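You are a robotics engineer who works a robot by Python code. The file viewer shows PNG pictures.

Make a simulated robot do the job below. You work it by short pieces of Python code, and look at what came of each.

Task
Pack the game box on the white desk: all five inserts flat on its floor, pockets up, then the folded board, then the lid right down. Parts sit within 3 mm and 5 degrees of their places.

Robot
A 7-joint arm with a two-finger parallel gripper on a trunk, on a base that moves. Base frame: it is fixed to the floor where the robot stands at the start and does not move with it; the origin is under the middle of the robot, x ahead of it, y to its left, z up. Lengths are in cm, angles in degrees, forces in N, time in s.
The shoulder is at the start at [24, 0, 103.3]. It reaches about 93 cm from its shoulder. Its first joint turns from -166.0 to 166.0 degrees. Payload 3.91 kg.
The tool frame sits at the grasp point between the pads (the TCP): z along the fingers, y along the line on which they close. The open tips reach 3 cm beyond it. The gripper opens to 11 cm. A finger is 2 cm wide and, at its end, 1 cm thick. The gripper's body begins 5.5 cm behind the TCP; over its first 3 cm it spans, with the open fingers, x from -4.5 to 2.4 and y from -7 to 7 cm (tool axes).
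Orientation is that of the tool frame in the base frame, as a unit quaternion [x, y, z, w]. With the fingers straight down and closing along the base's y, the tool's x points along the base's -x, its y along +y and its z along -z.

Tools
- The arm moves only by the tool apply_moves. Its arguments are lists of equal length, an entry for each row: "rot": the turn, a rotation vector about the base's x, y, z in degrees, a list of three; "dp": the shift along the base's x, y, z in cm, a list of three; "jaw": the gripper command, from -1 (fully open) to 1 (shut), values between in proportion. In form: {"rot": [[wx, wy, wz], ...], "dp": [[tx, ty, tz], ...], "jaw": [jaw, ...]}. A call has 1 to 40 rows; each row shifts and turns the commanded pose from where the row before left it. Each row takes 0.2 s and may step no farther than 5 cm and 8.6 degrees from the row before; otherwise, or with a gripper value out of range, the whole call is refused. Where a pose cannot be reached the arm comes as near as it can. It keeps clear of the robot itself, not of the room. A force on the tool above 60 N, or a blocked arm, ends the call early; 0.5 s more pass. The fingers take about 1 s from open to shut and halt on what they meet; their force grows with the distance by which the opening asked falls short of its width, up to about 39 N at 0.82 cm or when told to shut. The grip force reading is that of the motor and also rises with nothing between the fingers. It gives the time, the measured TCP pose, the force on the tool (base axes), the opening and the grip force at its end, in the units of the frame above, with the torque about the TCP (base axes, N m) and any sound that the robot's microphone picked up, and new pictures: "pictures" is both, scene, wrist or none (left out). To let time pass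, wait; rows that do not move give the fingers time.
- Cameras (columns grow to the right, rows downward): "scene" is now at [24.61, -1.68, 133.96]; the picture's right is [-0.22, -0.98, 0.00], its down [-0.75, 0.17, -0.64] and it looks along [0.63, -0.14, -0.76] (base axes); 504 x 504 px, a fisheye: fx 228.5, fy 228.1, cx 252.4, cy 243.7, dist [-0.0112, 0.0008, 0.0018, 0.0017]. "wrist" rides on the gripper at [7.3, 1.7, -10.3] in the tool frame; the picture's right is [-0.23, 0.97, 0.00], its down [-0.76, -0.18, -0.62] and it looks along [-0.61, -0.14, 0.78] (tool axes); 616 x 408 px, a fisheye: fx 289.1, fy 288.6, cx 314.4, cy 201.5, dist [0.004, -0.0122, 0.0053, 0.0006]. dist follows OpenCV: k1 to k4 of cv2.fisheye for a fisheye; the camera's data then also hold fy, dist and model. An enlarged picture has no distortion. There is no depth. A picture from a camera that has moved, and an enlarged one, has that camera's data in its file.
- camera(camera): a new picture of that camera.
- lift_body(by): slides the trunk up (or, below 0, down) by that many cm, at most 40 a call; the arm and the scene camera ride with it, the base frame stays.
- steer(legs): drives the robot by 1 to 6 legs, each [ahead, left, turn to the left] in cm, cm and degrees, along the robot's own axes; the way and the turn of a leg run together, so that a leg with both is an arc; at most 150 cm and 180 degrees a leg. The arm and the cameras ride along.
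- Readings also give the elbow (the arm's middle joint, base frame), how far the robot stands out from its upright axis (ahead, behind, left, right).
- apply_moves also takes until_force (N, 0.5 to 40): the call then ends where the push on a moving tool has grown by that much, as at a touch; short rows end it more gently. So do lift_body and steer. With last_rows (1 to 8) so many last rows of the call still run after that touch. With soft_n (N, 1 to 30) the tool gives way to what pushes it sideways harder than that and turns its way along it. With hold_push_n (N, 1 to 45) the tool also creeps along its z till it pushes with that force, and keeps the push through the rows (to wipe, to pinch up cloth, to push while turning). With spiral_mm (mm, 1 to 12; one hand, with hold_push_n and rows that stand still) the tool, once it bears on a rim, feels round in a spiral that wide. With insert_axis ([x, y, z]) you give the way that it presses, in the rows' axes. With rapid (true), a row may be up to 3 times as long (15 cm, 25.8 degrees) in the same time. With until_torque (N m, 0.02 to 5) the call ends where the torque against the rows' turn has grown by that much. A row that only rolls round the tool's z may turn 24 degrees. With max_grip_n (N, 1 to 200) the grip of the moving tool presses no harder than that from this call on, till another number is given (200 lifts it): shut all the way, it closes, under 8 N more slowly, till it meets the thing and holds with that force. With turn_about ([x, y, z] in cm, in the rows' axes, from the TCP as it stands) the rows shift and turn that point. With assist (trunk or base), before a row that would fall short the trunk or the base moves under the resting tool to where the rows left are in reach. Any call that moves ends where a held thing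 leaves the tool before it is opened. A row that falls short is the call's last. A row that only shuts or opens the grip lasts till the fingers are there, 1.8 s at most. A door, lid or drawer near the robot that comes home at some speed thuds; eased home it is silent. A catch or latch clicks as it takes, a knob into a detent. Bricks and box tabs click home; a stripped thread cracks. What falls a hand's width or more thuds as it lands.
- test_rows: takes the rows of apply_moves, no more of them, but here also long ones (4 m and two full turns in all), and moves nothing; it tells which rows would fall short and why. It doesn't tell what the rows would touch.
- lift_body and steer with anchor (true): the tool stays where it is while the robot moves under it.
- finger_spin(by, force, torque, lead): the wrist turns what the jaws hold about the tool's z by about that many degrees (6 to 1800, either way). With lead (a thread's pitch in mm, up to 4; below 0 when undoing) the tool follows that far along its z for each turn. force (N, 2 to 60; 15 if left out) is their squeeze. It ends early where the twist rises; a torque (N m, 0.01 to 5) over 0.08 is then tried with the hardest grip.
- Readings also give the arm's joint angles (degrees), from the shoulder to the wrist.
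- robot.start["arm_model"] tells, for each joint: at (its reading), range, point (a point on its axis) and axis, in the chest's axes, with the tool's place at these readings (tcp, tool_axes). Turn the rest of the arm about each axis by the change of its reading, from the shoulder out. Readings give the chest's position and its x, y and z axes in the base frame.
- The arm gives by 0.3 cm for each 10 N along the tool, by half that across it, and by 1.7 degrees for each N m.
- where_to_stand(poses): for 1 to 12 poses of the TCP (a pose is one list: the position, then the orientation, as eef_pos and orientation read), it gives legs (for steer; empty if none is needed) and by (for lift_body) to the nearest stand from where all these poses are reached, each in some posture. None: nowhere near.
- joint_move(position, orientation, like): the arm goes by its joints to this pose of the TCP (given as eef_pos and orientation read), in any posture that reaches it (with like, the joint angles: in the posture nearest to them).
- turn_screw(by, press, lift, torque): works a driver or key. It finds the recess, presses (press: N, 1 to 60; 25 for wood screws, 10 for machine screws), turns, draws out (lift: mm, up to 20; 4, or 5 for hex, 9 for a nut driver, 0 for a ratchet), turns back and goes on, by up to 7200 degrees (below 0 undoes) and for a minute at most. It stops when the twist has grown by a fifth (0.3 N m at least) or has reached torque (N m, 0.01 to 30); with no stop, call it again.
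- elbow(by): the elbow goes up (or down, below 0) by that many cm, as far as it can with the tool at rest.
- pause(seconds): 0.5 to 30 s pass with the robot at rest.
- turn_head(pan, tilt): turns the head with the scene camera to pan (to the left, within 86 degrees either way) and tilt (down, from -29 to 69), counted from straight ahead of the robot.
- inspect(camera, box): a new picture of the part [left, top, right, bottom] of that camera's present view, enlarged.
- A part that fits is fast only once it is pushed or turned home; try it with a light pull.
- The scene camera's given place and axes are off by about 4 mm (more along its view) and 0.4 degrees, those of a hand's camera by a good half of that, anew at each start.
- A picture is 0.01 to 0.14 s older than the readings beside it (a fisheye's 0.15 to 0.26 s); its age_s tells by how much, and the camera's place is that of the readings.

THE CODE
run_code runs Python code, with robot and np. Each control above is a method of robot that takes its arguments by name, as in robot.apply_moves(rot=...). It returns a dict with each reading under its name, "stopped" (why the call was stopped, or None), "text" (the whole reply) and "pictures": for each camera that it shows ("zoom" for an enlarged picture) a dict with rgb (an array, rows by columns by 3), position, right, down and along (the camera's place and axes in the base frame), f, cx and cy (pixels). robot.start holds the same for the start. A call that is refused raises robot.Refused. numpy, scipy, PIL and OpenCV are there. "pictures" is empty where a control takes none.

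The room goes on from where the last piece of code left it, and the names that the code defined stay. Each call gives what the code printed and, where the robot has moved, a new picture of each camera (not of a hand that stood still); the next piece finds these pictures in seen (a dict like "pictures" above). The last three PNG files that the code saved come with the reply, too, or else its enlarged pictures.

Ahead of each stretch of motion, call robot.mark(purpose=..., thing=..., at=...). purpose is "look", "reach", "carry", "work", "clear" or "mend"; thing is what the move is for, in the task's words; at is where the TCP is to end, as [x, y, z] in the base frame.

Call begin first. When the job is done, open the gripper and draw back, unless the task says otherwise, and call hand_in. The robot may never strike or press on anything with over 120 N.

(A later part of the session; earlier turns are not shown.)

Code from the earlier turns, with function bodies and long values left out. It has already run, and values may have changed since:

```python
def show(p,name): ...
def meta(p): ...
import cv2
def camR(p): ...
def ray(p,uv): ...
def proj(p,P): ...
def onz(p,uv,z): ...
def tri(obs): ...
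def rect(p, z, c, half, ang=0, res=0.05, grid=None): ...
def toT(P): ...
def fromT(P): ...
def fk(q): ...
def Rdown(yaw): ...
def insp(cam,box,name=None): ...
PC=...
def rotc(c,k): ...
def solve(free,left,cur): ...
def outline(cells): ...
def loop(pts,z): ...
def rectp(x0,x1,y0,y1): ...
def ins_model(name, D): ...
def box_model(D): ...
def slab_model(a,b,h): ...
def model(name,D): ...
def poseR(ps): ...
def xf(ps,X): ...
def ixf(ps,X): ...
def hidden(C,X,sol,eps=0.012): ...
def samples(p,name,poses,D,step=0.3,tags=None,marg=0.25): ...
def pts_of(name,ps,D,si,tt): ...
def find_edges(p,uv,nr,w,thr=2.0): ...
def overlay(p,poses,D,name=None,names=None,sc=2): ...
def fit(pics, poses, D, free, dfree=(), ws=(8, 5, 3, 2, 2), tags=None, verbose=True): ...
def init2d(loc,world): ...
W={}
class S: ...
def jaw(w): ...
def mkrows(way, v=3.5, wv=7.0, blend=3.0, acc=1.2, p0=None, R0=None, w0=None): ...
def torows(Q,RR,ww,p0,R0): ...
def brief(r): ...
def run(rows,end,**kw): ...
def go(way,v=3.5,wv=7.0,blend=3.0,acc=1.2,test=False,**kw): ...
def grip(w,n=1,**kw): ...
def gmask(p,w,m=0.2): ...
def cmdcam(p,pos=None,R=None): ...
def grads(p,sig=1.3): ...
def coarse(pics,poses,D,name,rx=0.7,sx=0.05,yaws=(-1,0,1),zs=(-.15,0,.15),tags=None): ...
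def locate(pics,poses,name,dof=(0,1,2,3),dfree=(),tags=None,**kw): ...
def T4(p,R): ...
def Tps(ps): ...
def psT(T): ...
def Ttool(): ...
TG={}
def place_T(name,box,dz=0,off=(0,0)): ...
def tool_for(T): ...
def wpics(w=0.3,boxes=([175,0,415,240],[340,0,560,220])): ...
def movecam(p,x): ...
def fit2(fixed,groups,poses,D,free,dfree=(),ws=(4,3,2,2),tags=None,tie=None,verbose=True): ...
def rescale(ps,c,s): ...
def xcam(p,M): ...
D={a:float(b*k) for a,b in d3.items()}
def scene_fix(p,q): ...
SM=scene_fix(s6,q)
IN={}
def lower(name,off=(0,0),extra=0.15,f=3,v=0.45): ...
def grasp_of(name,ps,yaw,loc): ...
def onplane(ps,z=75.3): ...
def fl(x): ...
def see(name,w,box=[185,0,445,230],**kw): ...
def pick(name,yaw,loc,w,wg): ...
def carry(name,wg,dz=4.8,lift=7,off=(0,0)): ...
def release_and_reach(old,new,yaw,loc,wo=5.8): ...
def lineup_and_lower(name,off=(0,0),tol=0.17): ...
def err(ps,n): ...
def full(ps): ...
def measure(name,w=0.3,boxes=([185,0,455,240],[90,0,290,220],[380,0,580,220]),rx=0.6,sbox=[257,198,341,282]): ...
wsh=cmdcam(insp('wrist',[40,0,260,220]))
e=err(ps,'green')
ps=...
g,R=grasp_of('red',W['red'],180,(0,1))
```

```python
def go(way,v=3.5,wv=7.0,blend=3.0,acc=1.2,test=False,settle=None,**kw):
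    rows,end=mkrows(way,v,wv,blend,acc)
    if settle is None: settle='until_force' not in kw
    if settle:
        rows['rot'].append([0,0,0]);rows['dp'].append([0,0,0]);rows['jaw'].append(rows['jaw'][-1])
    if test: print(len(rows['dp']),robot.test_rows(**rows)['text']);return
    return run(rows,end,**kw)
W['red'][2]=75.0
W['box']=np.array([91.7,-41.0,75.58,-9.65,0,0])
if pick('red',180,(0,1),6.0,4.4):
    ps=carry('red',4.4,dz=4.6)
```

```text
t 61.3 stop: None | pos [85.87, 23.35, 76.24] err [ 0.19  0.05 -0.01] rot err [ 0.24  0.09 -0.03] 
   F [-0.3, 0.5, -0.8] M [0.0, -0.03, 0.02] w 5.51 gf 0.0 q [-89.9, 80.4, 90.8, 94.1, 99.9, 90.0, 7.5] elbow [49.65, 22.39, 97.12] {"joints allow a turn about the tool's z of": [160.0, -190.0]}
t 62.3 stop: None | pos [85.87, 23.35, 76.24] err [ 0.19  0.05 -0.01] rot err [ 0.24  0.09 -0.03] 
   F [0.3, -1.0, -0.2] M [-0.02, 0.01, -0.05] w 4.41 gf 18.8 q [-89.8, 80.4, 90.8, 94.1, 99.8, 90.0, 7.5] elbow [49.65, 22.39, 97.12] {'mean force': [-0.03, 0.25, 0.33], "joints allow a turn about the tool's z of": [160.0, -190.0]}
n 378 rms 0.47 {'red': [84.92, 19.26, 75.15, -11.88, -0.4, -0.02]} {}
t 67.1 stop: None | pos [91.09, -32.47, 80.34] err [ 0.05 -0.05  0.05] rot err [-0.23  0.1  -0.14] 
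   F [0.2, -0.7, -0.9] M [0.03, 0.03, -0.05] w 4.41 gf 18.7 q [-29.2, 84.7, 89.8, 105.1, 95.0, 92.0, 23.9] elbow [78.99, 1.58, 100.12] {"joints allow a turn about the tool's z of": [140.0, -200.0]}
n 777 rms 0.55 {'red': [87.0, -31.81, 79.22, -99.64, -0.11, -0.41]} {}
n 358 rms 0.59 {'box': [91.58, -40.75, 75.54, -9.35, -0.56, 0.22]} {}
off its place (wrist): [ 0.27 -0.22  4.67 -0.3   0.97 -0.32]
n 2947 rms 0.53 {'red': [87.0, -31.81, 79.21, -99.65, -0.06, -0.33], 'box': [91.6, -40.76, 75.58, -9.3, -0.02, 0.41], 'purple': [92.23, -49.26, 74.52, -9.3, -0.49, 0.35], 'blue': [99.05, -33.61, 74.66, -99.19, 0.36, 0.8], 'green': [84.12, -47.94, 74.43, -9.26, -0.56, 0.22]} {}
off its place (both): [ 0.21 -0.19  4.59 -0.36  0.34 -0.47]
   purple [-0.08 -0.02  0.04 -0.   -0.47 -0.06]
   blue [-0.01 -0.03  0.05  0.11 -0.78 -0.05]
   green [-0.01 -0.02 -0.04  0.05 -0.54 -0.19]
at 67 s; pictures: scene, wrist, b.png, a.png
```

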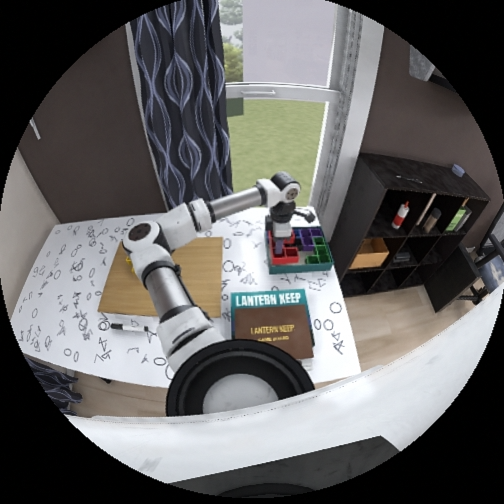

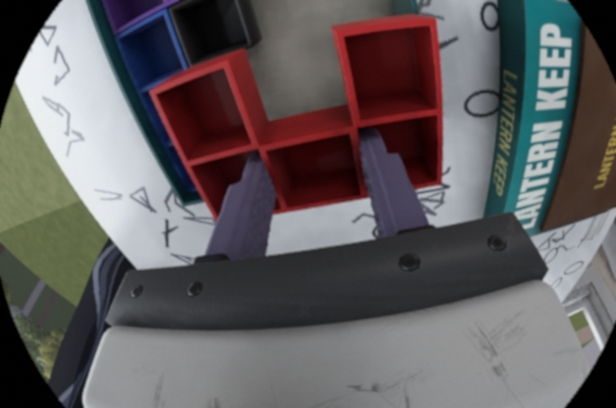

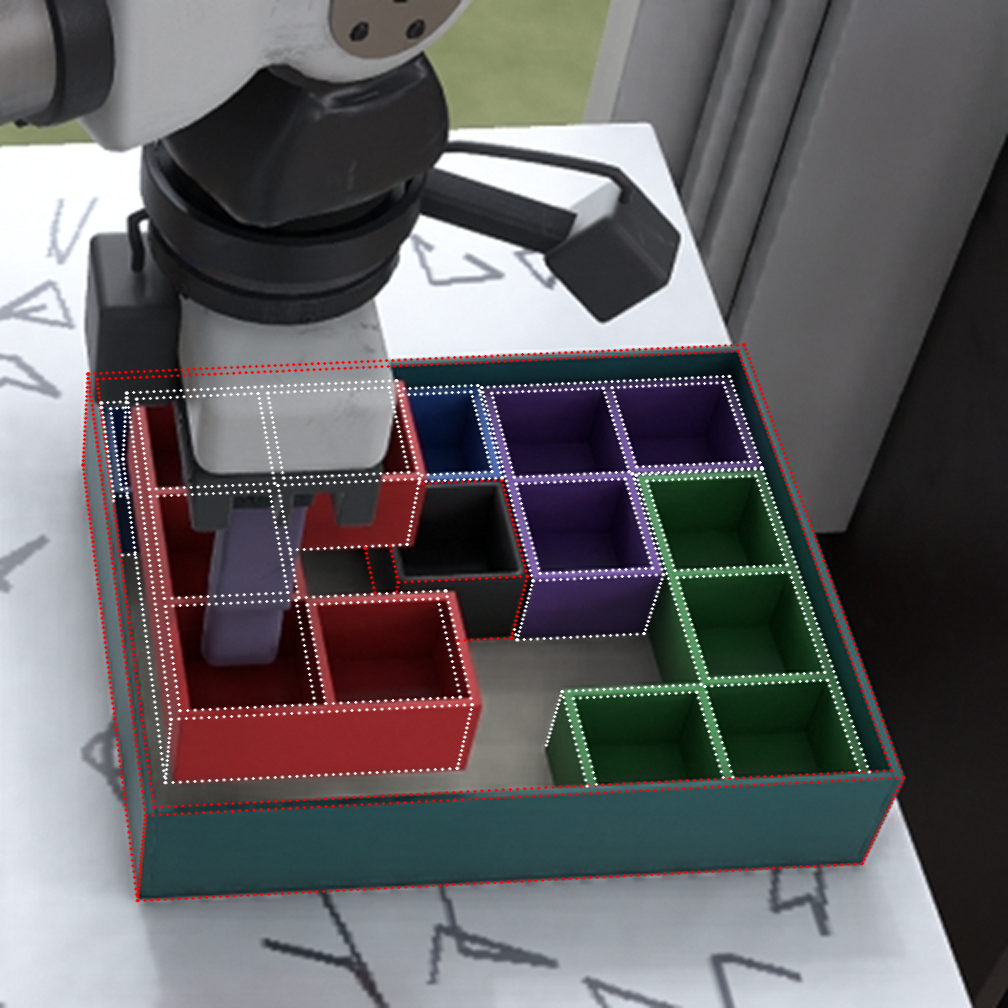

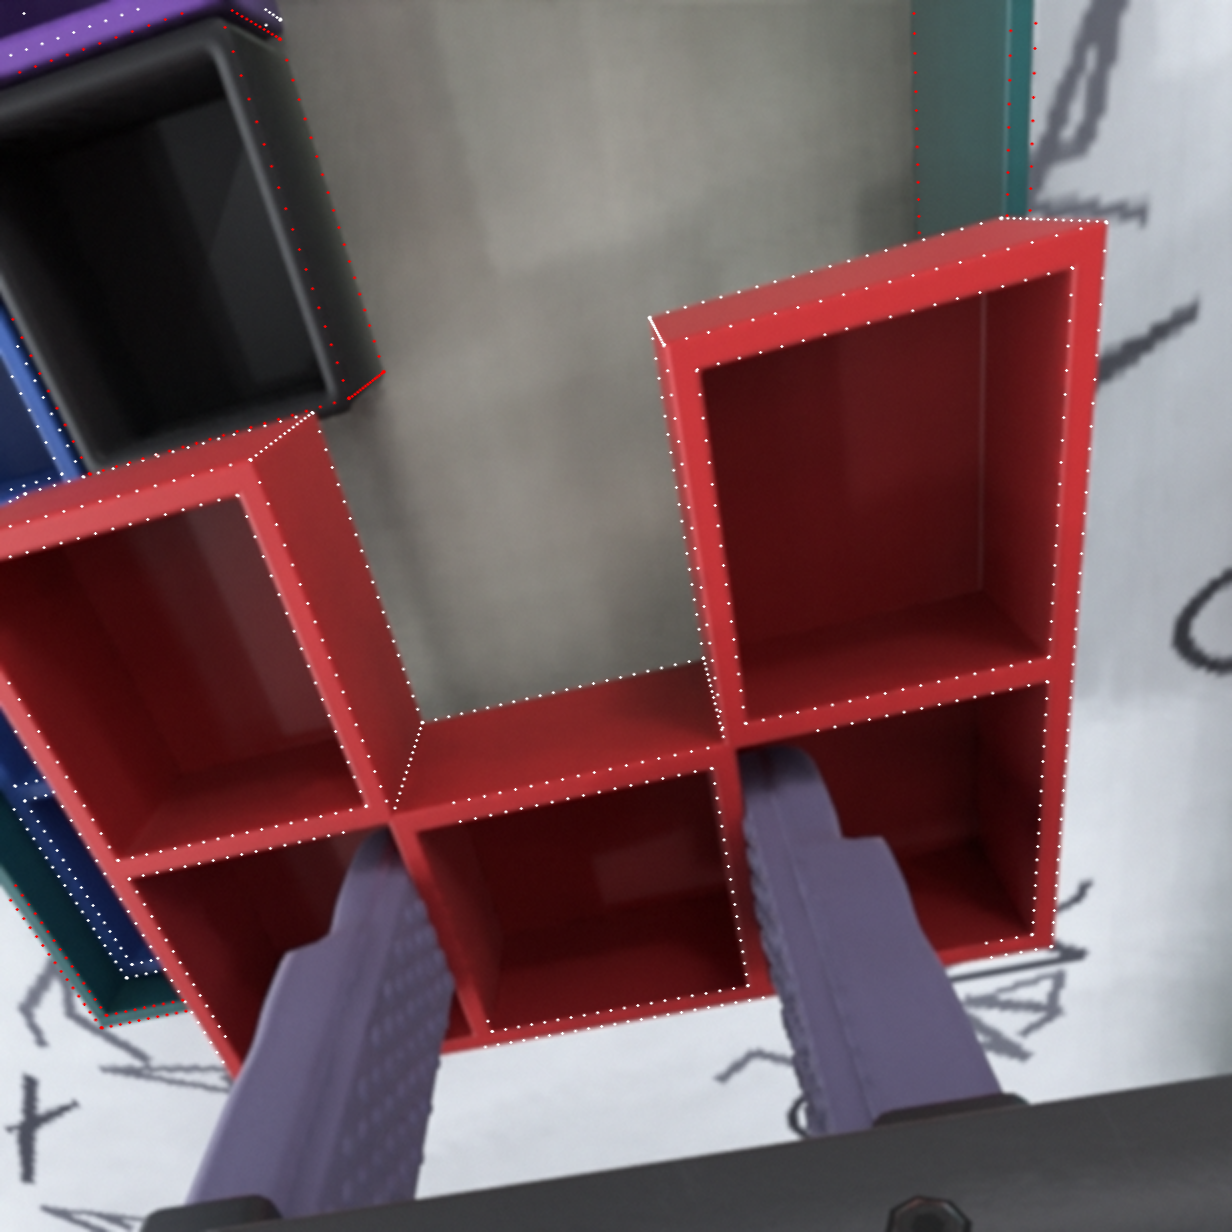

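```python
PK={'purple':(-0.07,-0.02),'blue':(0.0,-0.04),'green':(-0.02,-0.02)};IN={}
_cache={}
def model(name,D):
    key=(name,tuple(D.values()),tuple(PK.items()))
    if key in _cache: return _cache[key]
    if name=='box':
        seg,sol,tag=box_model(D);seg=[seg];sol=[sol];tag=[tag]
        for n,off in PK.items():
            i,j,a=TG[n];q=[(i-1.5)*D['P']+off[0],(j-2)*D['P']+off[1],-D['bh']+D['fl']+D['h'],a,0,0]
            s,b,t=ins_model(n,D);seg.append(xf(q,s));sol.append(np.sort(xf(q,b),axis=1));tag.append(np.array(['i'+x for x in t]))
        out=np.concatenate(seg),np.concatenate(sol),np.concatenate(tag)
    elif name=='lid': out=slab_model(D['lu'],D['lv'],D['lh'])
    elif name=='board': out=slab_model(D['ou'],D['ov'],D['oh'])
    else: out=ins_model(name,D)
    if len(_cache)>500: _cache.clear()
    _cache[key]=out;return out
def gsol(w,m=0.3):
    sol=[[[-2.7,-7.3,-13.5],[2.7,7.3,-5.2]],[[-5.2,-5,-24],[4.8,5,-7]],[[5.5,-0.6,-14.5],[10.5,4.3,-8.8]],[[0,0,-17],[7,3,-11]]]
    for s in (1,-1):
        for x,t,z0,z1 in [(1+m,1.0+m,0,3+m),(1.1+m,1.5+m,-5.5,0.6)]:
            y=sorted([s*(w/2-m),s*(w/2+t)]);sol.append([[-x,y[0],z0],[x,y[1],z1]])
    return np.array(sol)
def smask(p,w):
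    H,Wd=p['rgb'].shape[:2];I,J=np.mgrid[0:H:2,0:Wd:2];Rt=S.R.as_matrix()
    d=ray(p,np.stack([J.ravel(),I.ravel()],1))@Rt;c=(p['position']-S.p)@Rt
    h=hidden(c,c+d*150,gsol(w)).reshape(I.shape)
    p['mask']=cv2.resize(h.astype(np.uint8),(Wd,H),interpolation=cv2.INTER_NEAREST)>0;return p
def measure(name,w=0.3,boxes=([185,0,455,240],[70,0,290,220],[380,0,580,220]),rx=0.6,sbox=[257,198,341,282],refit=True):
    wp=wpics(w,boxes)
    b=np.array(W['box']);b[4:]=0.0;b[2]=75.55;b[3]=-9.6
    ps={name:psT(Ttool()@S.hold),'box':b}
    if refit: ps=locate(wp,ps,name,dof=range(6),rx=.2)
    ps=coarse(wp,ps,D,'box',rx=rx,sx=.06,zs=(-.3,-.15,0,.15,.3),yaws=(-.6,0,.6))
    ps,_=fit(wp,ps,D,{'box':range(4)},ws=(5,4),verbose=False)
    ps,_=fit(wp,ps,D,{'box':range(6)},ws=(4,3,2))
    print('off its place (wrist):',err(ps,name))
    S.sp=insp('scene',sbox)
    sp=smask(xcam(S.sp,SM),w);q=coarse([sp],ps,D,'box',rx=1.2,sx=.06,zs=(0,),yaws=(-.6,-.3,0,.3,.6));q,_=fit([sp],q,D,{'box':range(6)},ws=(4,3,2),verbose=False)
    sp=xcam(sp,Tps(ps['box'])@np.linalg.inv(Tps(q['box'])))
    fr={name:range(6),'box':range(6)}
    ps,_,gl=fit2(wp,[[sp]],ps,D,fr,ws=(3,3,2,2));print('off its place (both):',err(ps,name));overlay(gl[0][0],ps,D,'b.png')
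    W['box']=ps['box'];S.hold=np.linalg.inv(Ttool())@Tps(ps[name])
    overlay(wp[0],ps,D,'a.png');S.wp=wp;S.ps=ps;S.err=err;return ps
ps=measure('red',4.4)
```

```text
n 767 rms 0.55 {'red': [87.0, -31.81, 79.22, -99.65, -0.1, -0.41]} {}
n 781 rms 0.63 {'box': [91.64, -40.6, 75.52, -9.77, -0.34, -0.21]} {}
off its place (wrist): [ 0.17 -0.41  4.72  0.13  0.75  0.11]
n 2790 rms 0.50 {'red': [87.0, -31.81, 79.22, -99.66, -0.03, -0.36], 'box': [91.66, -40.61, 75.54, -9.79, -0.04, -0.15]} {}
off its place (both): [ 0.12 -0.4   4.69  0.14  0.4   0.12]
at 67 s; pictures: b.png, a.png
```

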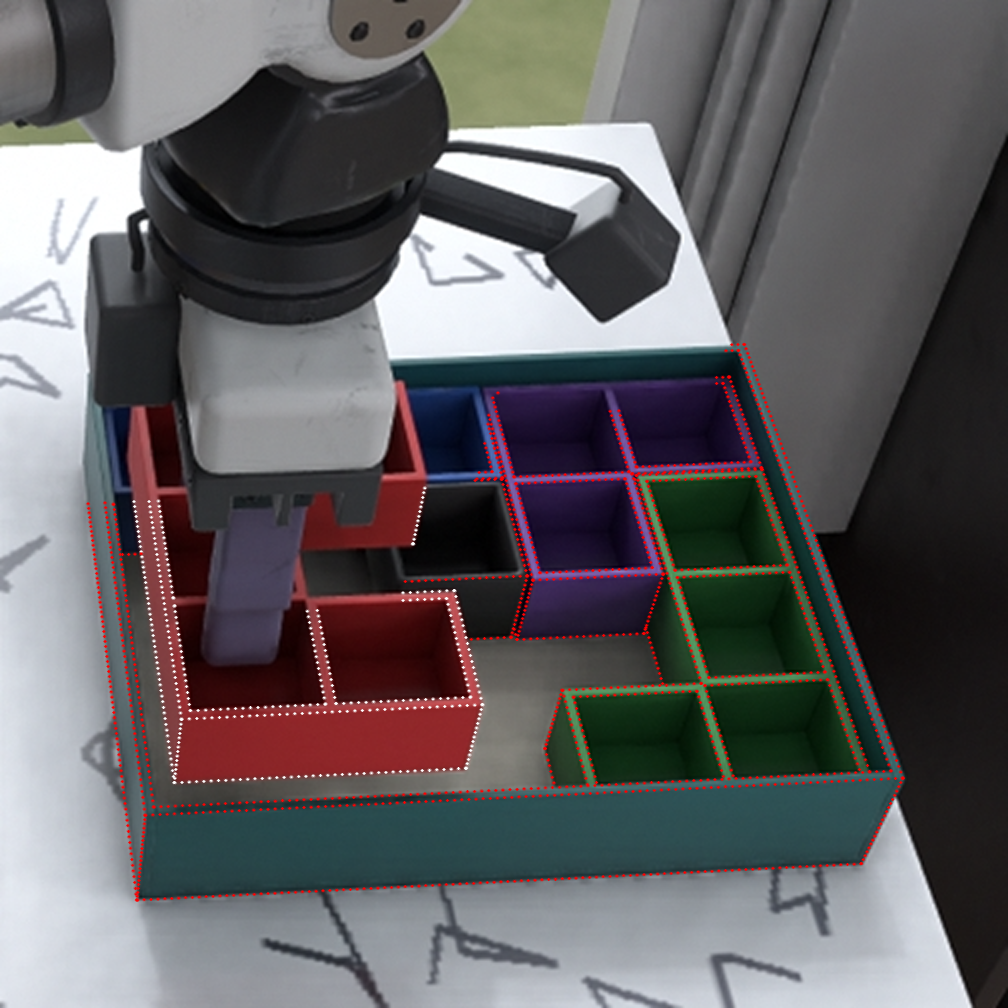

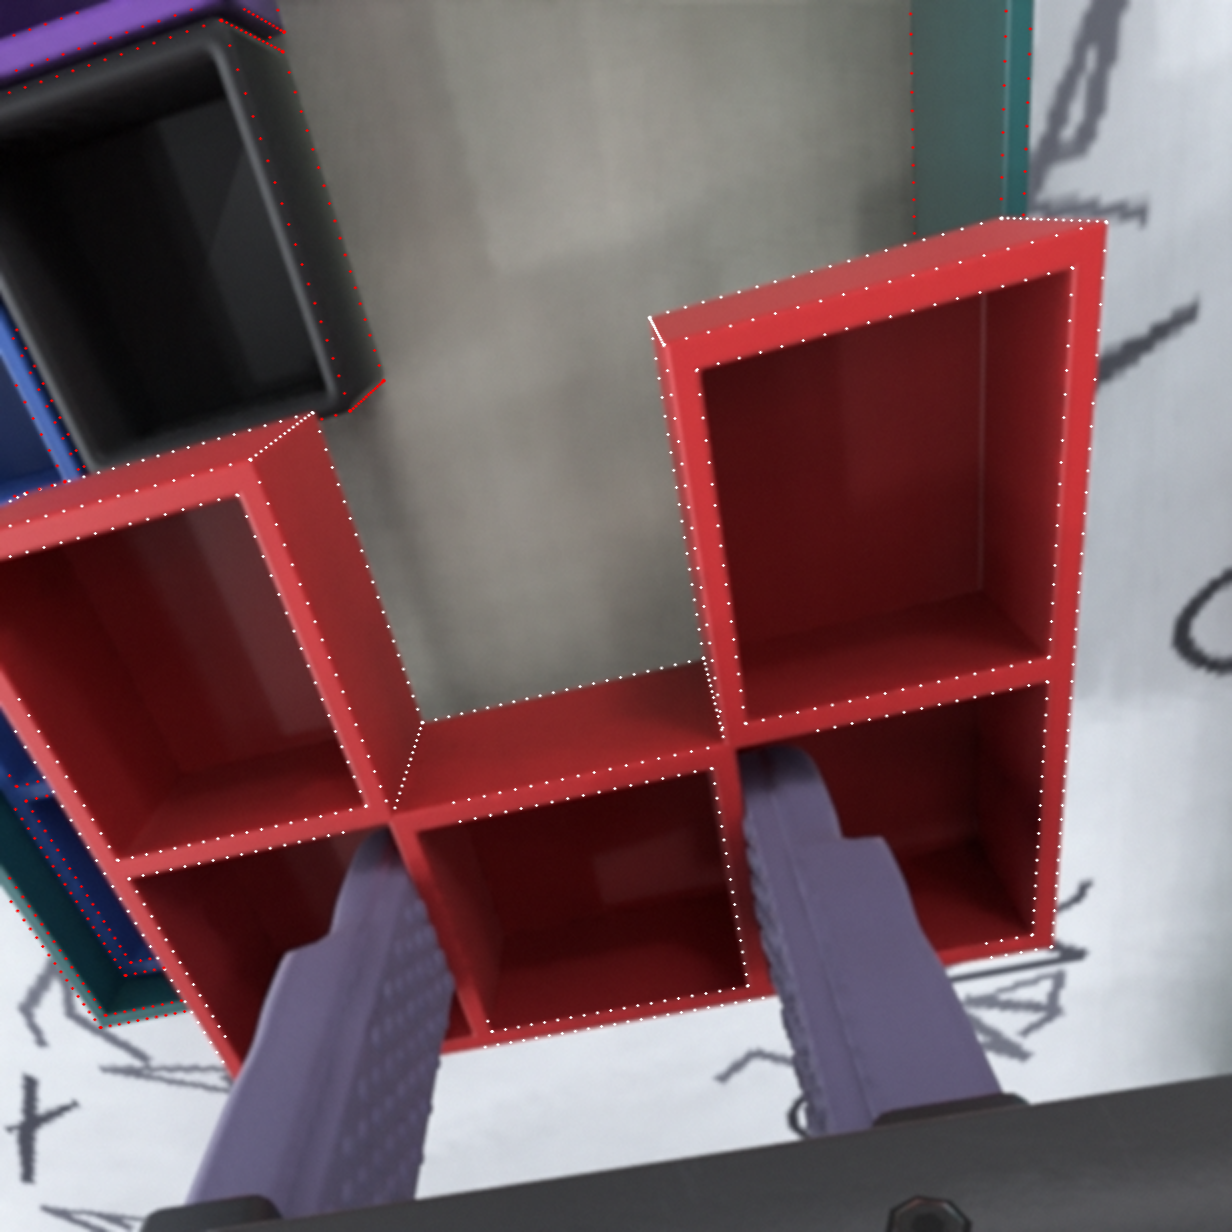

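```python
ps=lineup_and_lower('red',(-0.03,0.02))
```

```text
t 67.8 stop: None | pos [91.19, -32.04, 80.0] err [ 0.23 -0.07  0.06] rot err [-0.09 -0.01  0.15] 
   F [-0.2, -1.1, -1.8] M [0.0, -0.01, -0.02] w 4.41 gf 18.5 q [-30.1, 84.5, 90.2, 105.9, 95.7, 91.4, 23.9] elbow [78.57, 2.0, 100.12] {"joints allow a turn about the tool's z of": [140.0, -200.0]}
n 769 rms 0.52 {'red': [86.93, -31.36, 78.85, -99.79, -0.23, -0.0]} {}
n 761 rms 0.62 {'box': [91.56, -40.5, 75.49, -9.93, -0.17, -0.24]} {}
off its place (wrist): [ 0.09 -0.08  4.41  0.15  0.17  0.01]
n 2756 rms 0.50 {'red': [86.93, -31.36, 78.84, -99.8, -0.18, 0.03], 'box': [91.58, -40.51, 75.5, -9.92, 0.13, -0.09]} {}
off its place (both): [ 0.05 -0.06  4.37  0.12 -0.17 -0.09]
STOPPED stopped in row 3: the force on the tool changed by as much as was asked; the commanded pose now lies on the row's line, as far along as the tool got aim was [ 90.9  -31.88  75.48]
t 68.9 stop: stopped in row 3: the force on the tool changed by as much as was asked; the commanded pose now lies on the row's line, as far along as the tool got | pos [91.07, -32.01, 79.71] err [0. 0. 0.] rot err [-0.2  -0.16  0.27] 
   F [-0.7, -0.6, -0.7] M [0.02, 0.05, 0.04] w 4.41 gf 18.3 q [-30.4, 84.4, 90.5, 106.1, 95.9, 91.2, 23.9] elbow [78.82, 1.77, 99.84] {"joints allow a turn about the tool's z of": [140.0, -200.0], 'stopped in row 3': "the force on the tool changed by as much as was asked; the commanded pose now lies on the row's line, as far along as the tool got"}
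n 770 rms 0.53 {'red': [87.04, -31.38, 78.63, -99.91, -0.15, -0.19]} {}
n 709 rms 0.60 {'box': [91.67, -40.77, 75.69, -10.09, 0.06, -0.2]} {}
off its place (wrist): [0.01 0.15 3.96 0.17 0.14 0.05]
n 2701 rms 0.50 {'red': [87.04, -31.38, 78.63, -99.92, -0.11, -0.19], 'box': [91.68, -40.77, 75.7, -10.07, 0.13, -0.16]} {}
off its place (both): [-0.    0.16  3.95  0.15  0.06  0.05]
at 69 s; pictures: scene, wrist, b.png, a.png
```

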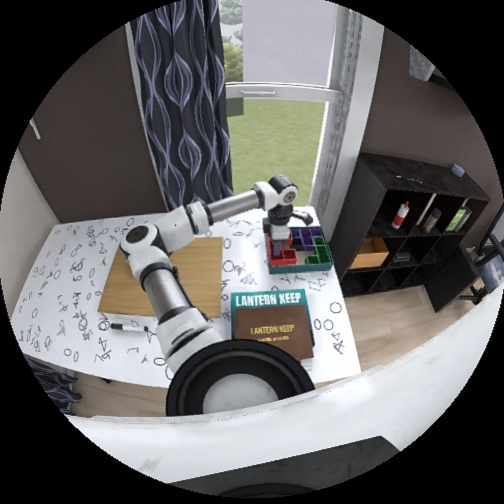

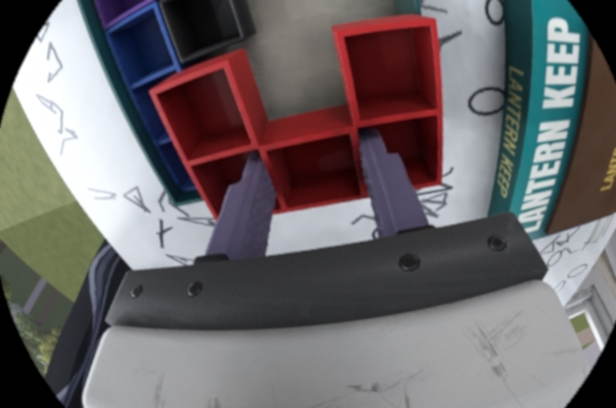

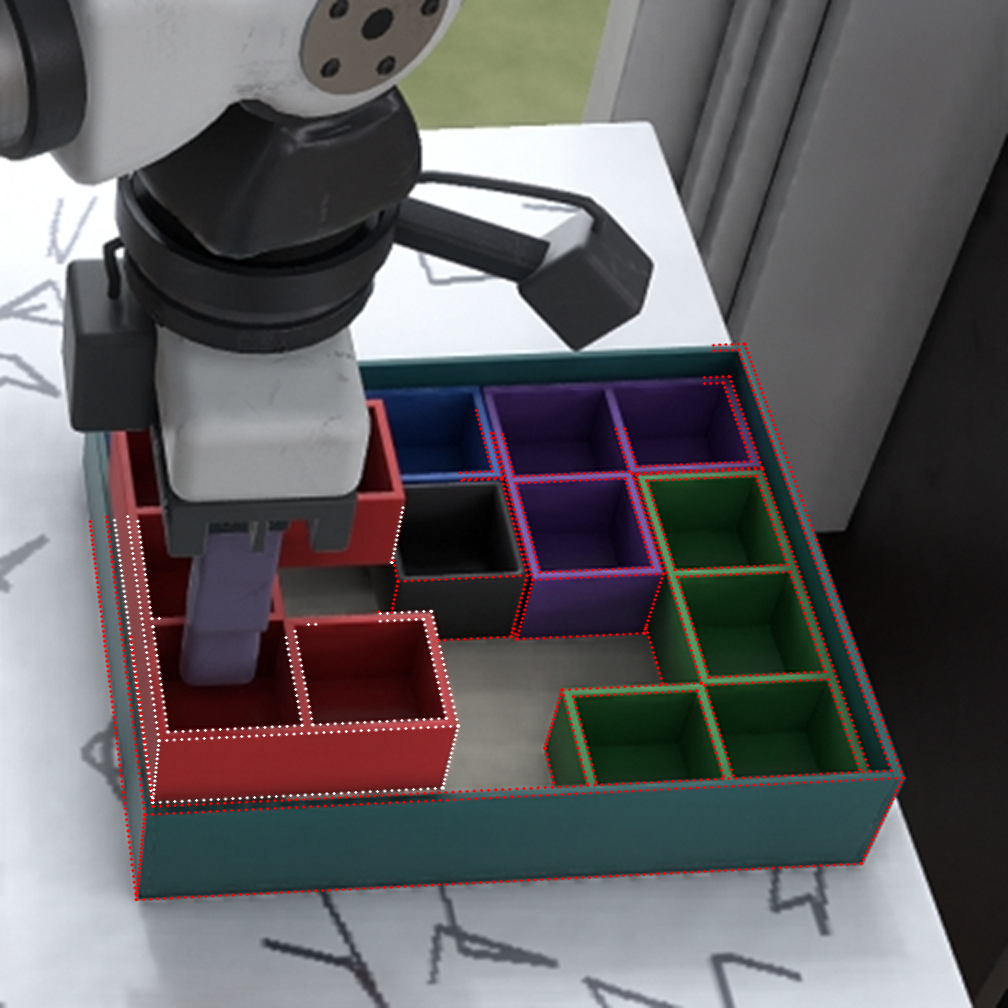

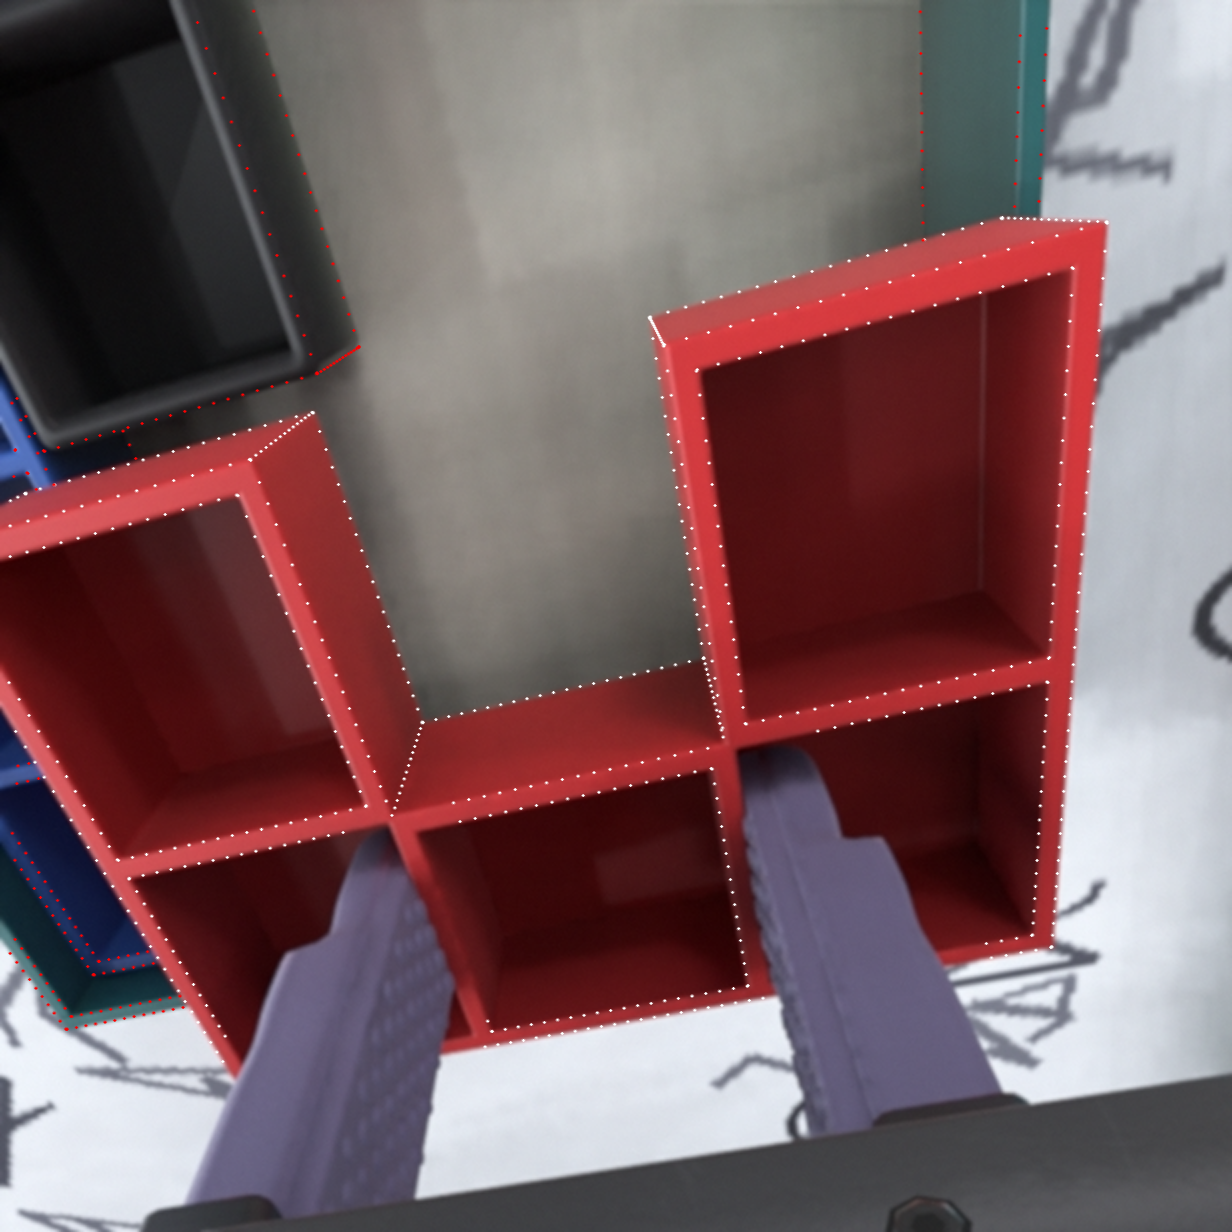

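```python
d=fromT([-0.02,-0.17,0]);p=S.p.copy()
r=go([(p+d+[0,0,0.05],None,0),(p+d+[0,0,-0.25],None,0),(p+d+[0,0,-4.1],None,0)],v=0.45,acc=0.15,blend=0.05,until_force=3)
ps=measure('red',4.4,refit=False)
```

```text
STOPPED stopped in row 13: the force on the tool changed by as much as was asked; the commanded pose now lies on the row's line, as far along as the tool got aim was [ 91.02 -32.17  75.61]
t 72.3 stop: stopped in row 13: the force on the tool changed by as much as was asked; the commanded pose now lies on the row's line, as far along as the tool got | pos [91.19, -32.04, 75.88] err [0. 0. 0.] rot err [-0.27 -0.07  0.27] 
   F [-0.2, -0.2, 1.2] M [-0.03, 0.03, -0.01] w 4.41 gf 18.9 q [-30.0, 81.8, 94.3, 105.1, 99.3, 88.1, 24.1] elbow [78.47, 2.03, 98.04] {"joints allow a turn about the tool's z of": [140.0, -200.0], 'stopped in row 13': "the force on the tool changed by as much as was asked; the commanded pose now lies on the row's line, as far along as the tool got"}
n 839 rms 0.89 {'box': [91.88, -40.62, 75.76, -10.14, 0.24, 0.14]} {}
off its place (wrist): [-0.05 -0.04  0.02  0.21 -0.05 -0.25]
n 2503 rms 0.59 {'red': [87.16, -31.42, 74.82, -99.95, 0.19, -0.22], 'box': [91.88, -40.62, 75.76, -10.13, 0.29, 0.18]} {}
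off its place (both): [-0.05 -0.05  0.03  0.18 -0.08  0.01]
at 72 s; pictures: scene, wrist, b.png, a.png
```

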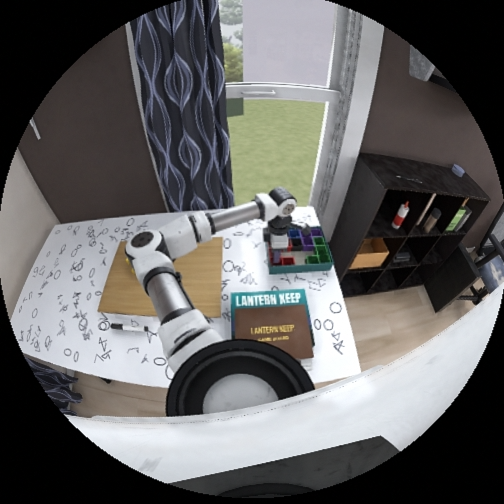

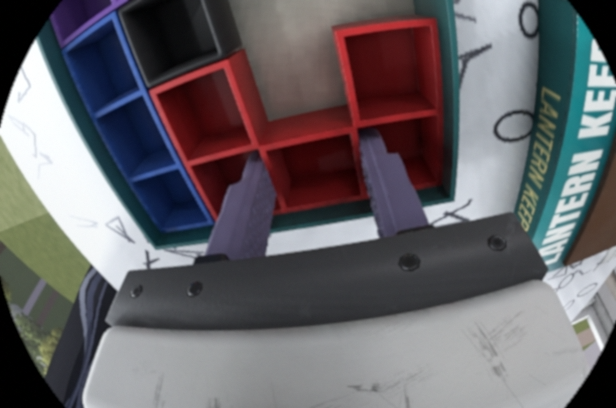

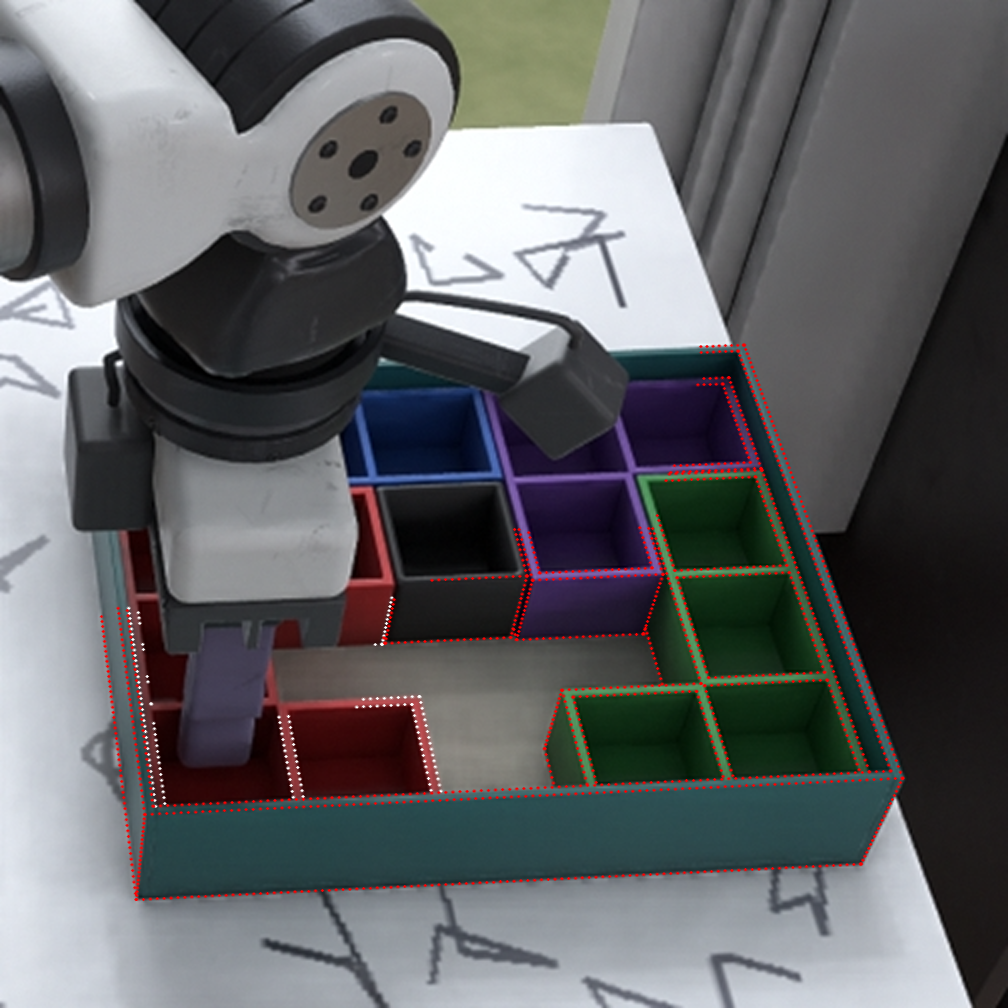

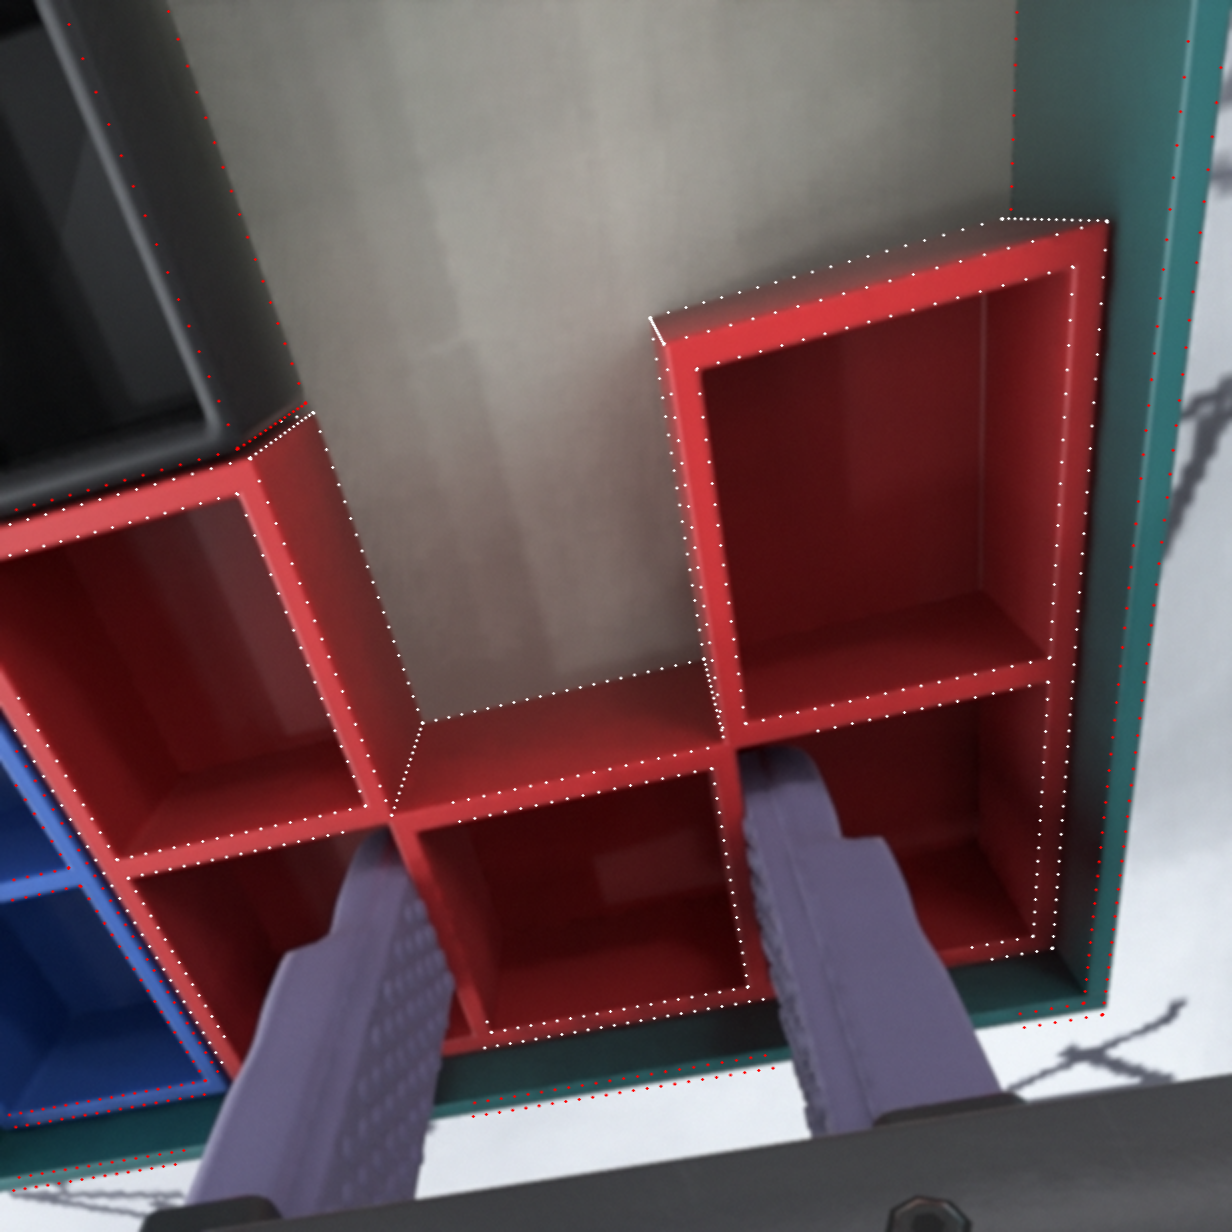

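```python
PK['red']=(-0.05,-0.02)
def release_and_reach(old,new,yaw,loc,wo=5.8):
    g,R=grasp_of(new,W[new],yaw,loc);g[2]=75.15
    robot.mark(purpose='clear',thing=old+' insert',at=fl(S.p+[0,0,6]))
    grip(wo)
    robot.mark(purpose='reach',thing=new+' insert',at=fl(g+[0,0,1.3]))
    go([(S.p+[0,0,7.3],None,wo),(g+[0,0,7.7],R,6.0),(g+[0,0,4.8],R,6.0)],blend=2.8)
    W[new][2]=75.1
    see(new,6.0,rx=1.0,sx=.07,zs=np.arange(-.6,.5,.15),yaws=(-1,0,1))
    print(grasp_of(new,W[new],yaw,loc)[0],S.p)
W['yellow'][:2]-=[0.35,0.0]
release_and_reach('red','yellow',90,(1,0))
s8=insp('scene',[257,208,341,292],'c.png');s8l=insp('scene',[226,280,322,376],'b.png')
```

```text
t 73.0 stop: None | pos [91.18, -32.04, 75.88] err [-0.01  0.    0.  ] rot err [-0.27 -0.07  0.27] 
   F [0.1, 0.3, 0.9] M [-0.01, 0.0, 0.0] w 5.85 gf 0.1 q [-30.1, 81.8, 94.3, 105.1, 99.3, 88.1, 24.1] elbow [78.47, 2.03, 98.04] {'mean force': [0.02, -0.39, 0.0], "joints allow a turn about the tool's z of": [140.0, -200.0]}
t 77.3 stop: None | pos [98.97, 14.0, 79.84] err [-0.02 -0.12 -0.11] rot err [-0.23  0.11  0.13] 
   F [0.3, 0.0, -0.5] M [-0.05, -0.01, -0.04] w 5.85 gf 0.1 q [-67.6, 86.1, 90.0, 80.5, 93.7, 89.4, 92.7] elbow [62.77, 18.76, 101.14] {"joints allow a turn about the tool's z of": [80.0, -270.0]}
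n 315 rms 0.51 {'yellow': [95.02, 15.45, 75.3, -15.45, 0.0, 0.0]} {}
[99.01 14.35 75.3 ] [98.99 14.12 79.95]
at 77 s; pictures: scene, wrist, a.png, c.png, b.png
```

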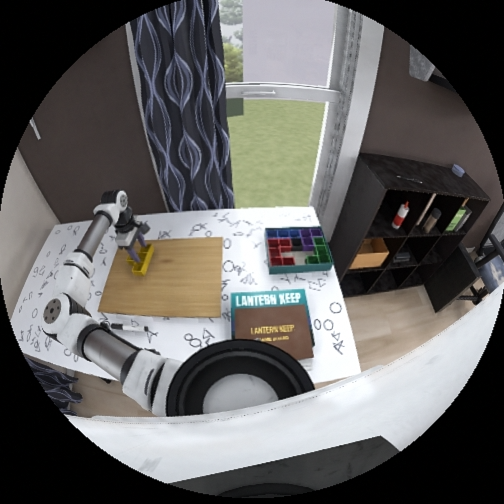

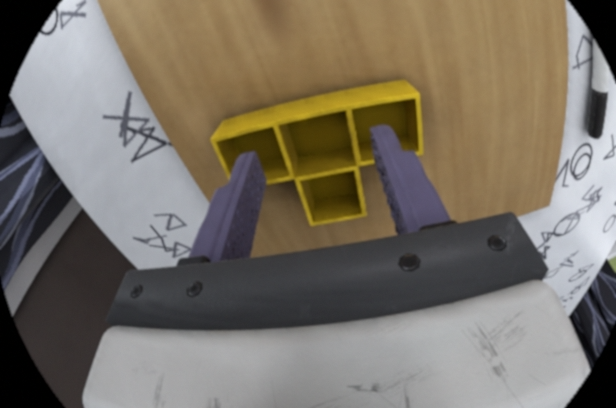

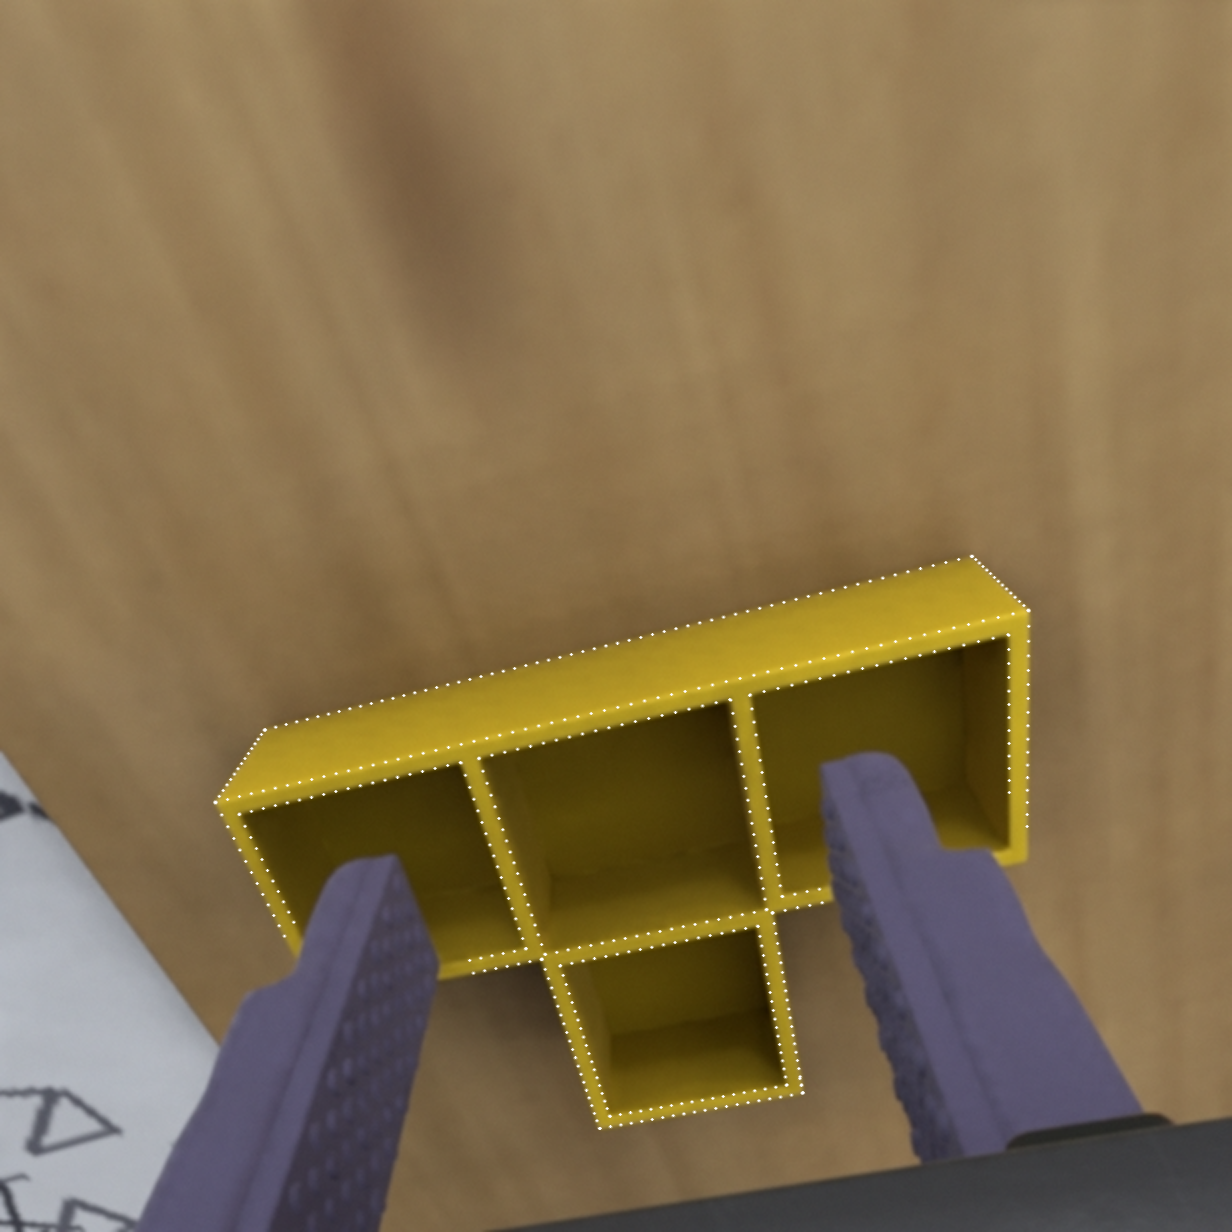

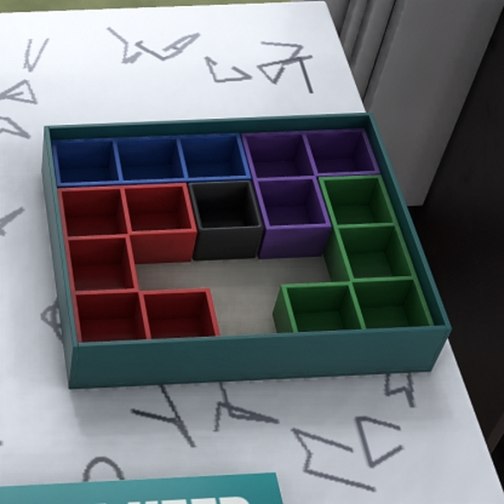

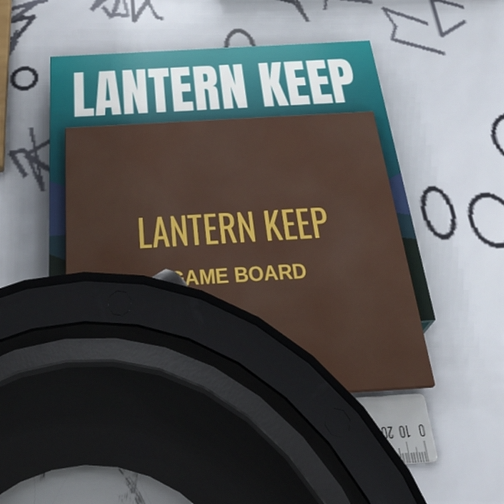

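```python
def packed(sp):
    global PK
    sp=xcam(sp,SM);q=coarse([sp],{'box':np.array([91.6,-40.6,75.6,-9.7,0,0])},D,'box',rx=1.2,sx=.06,zs=(0,),yaws=(-.6,0,.6));q,_=fit([sp],q,D,{'box':range(6)},ws=(4,3,2))
    keep=PK;PK={}
    try:
        for n,o in keep.items(): q[n]=psT(place_T(n,q['box'],0,o))
        fr={n:[0,1,3] for n in keep};fr['box']=range(4)
        q,_=fit([sp],q,D,fr,ws=(2,2,2),verbose=False)
        for n in keep: print(n,err(q,n))
    finally: PK=keep
    return q
packed(s8)
W['box']=np.array([91.7,-40.7,75.58,-9.7,0,0])
if pick('yellow',90,(1,0),6.0,4.4):
    ps=carry('yellow',4.4,dz=4.5)
```

```text
n 1827 rms 0.36 {'box': [91.43, -40.43, 76.02, -10.05, 0.2, 0.36]} {}
purple [-0.06 -0.03  0.01 -0.09 -0.    0.  ]
blue [ 0.02 -0.05  0.01 -0.15 -0.    0.  ]
green [-0.02  0.    0.01 -0.23 -0.    0.  ]
red [-0.01 -0.01  0.01 -0.02 -0.    0.  ]
t 79.5 stop: None | pos [98.84, 14.25, 76.42] err [-0.17 -0.1  -0.13] rot err [-0.3   0.2   0.33] 
   F [0.8, -0.6, 0.8] M [-0.01, -0.01, 0.02] w 5.53 gf 0.1 q [-67.5, 83.7, 92.2, 79.5, 95.6, 86.8, 92.8] elbow [63.13, 18.97, 99.58] {"joints allow a turn about the tool's z of": [80.0, -280.0]}
t 80.5 stop: None | pos [98.84, 14.25, 76.41] err [-0.17 -0.1  -0.14] rot err [-0.39  0.13  0.33] 
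   F [-0.1, -0.8, 0.3] M [0.02, -0.04, 0.01] w 4.43 gf 18.6 q [-67.5, 83.7, 92.2, 79.5, 95.6, 86.7, 92.8] elbow [63.13, 18.97, 99.58] {'mean force': [-0.21, -0.13, 0.41], "joints allow a turn about the tool's z of": [80.0, -280.0]}
n 230 rms 0.69 {'yellow': [95.05, 15.43, 75.26, -15.67, -0.04, 0.09]} {}
t 85.4 stop: None | pos [89.39, -40.45, 80.23] err [-0.25 -0.05 -0.13] rot err [ 0.1  -0.18  0.07] 
   F [-0.2, -0.8, -0.4] M [-0.04, 0.03, 0.01] w 4.43 gf 19.0 q [-18.1, 85.0, 89.5, 100.7, 95.0, 91.7, -73.2] elbow [81.28, -5.19, 100.26] {"joints allow a turn about the tool's z of": [240.0, -100.0]}
n 440 rms 0.55 {'yellow': [88.96, -44.43, 79.1, 80.36, 0.13, -0.86]} {}
n 2148 rms 0.75 {'box': [92.22, -40.63, 75.64, -9.76, -0.12, -0.29]} {}
off its place (wrist): [-0.49 -0.17  4.46  0.12 -0.73  0.16]
n 3991 rms 0.62 {'yellow': [88.97, -44.43, 79.07, 80.33, 0.05, -0.32], 'box': [92.22, -40.63, 75.64, -9.76, -0.09, -0.28]} {}
off its place (both): [-0.49 -0.17  4.44  0.08 -0.23  0.23]
at 85 s; pictures: scene, wrist, b.png, a.png
```

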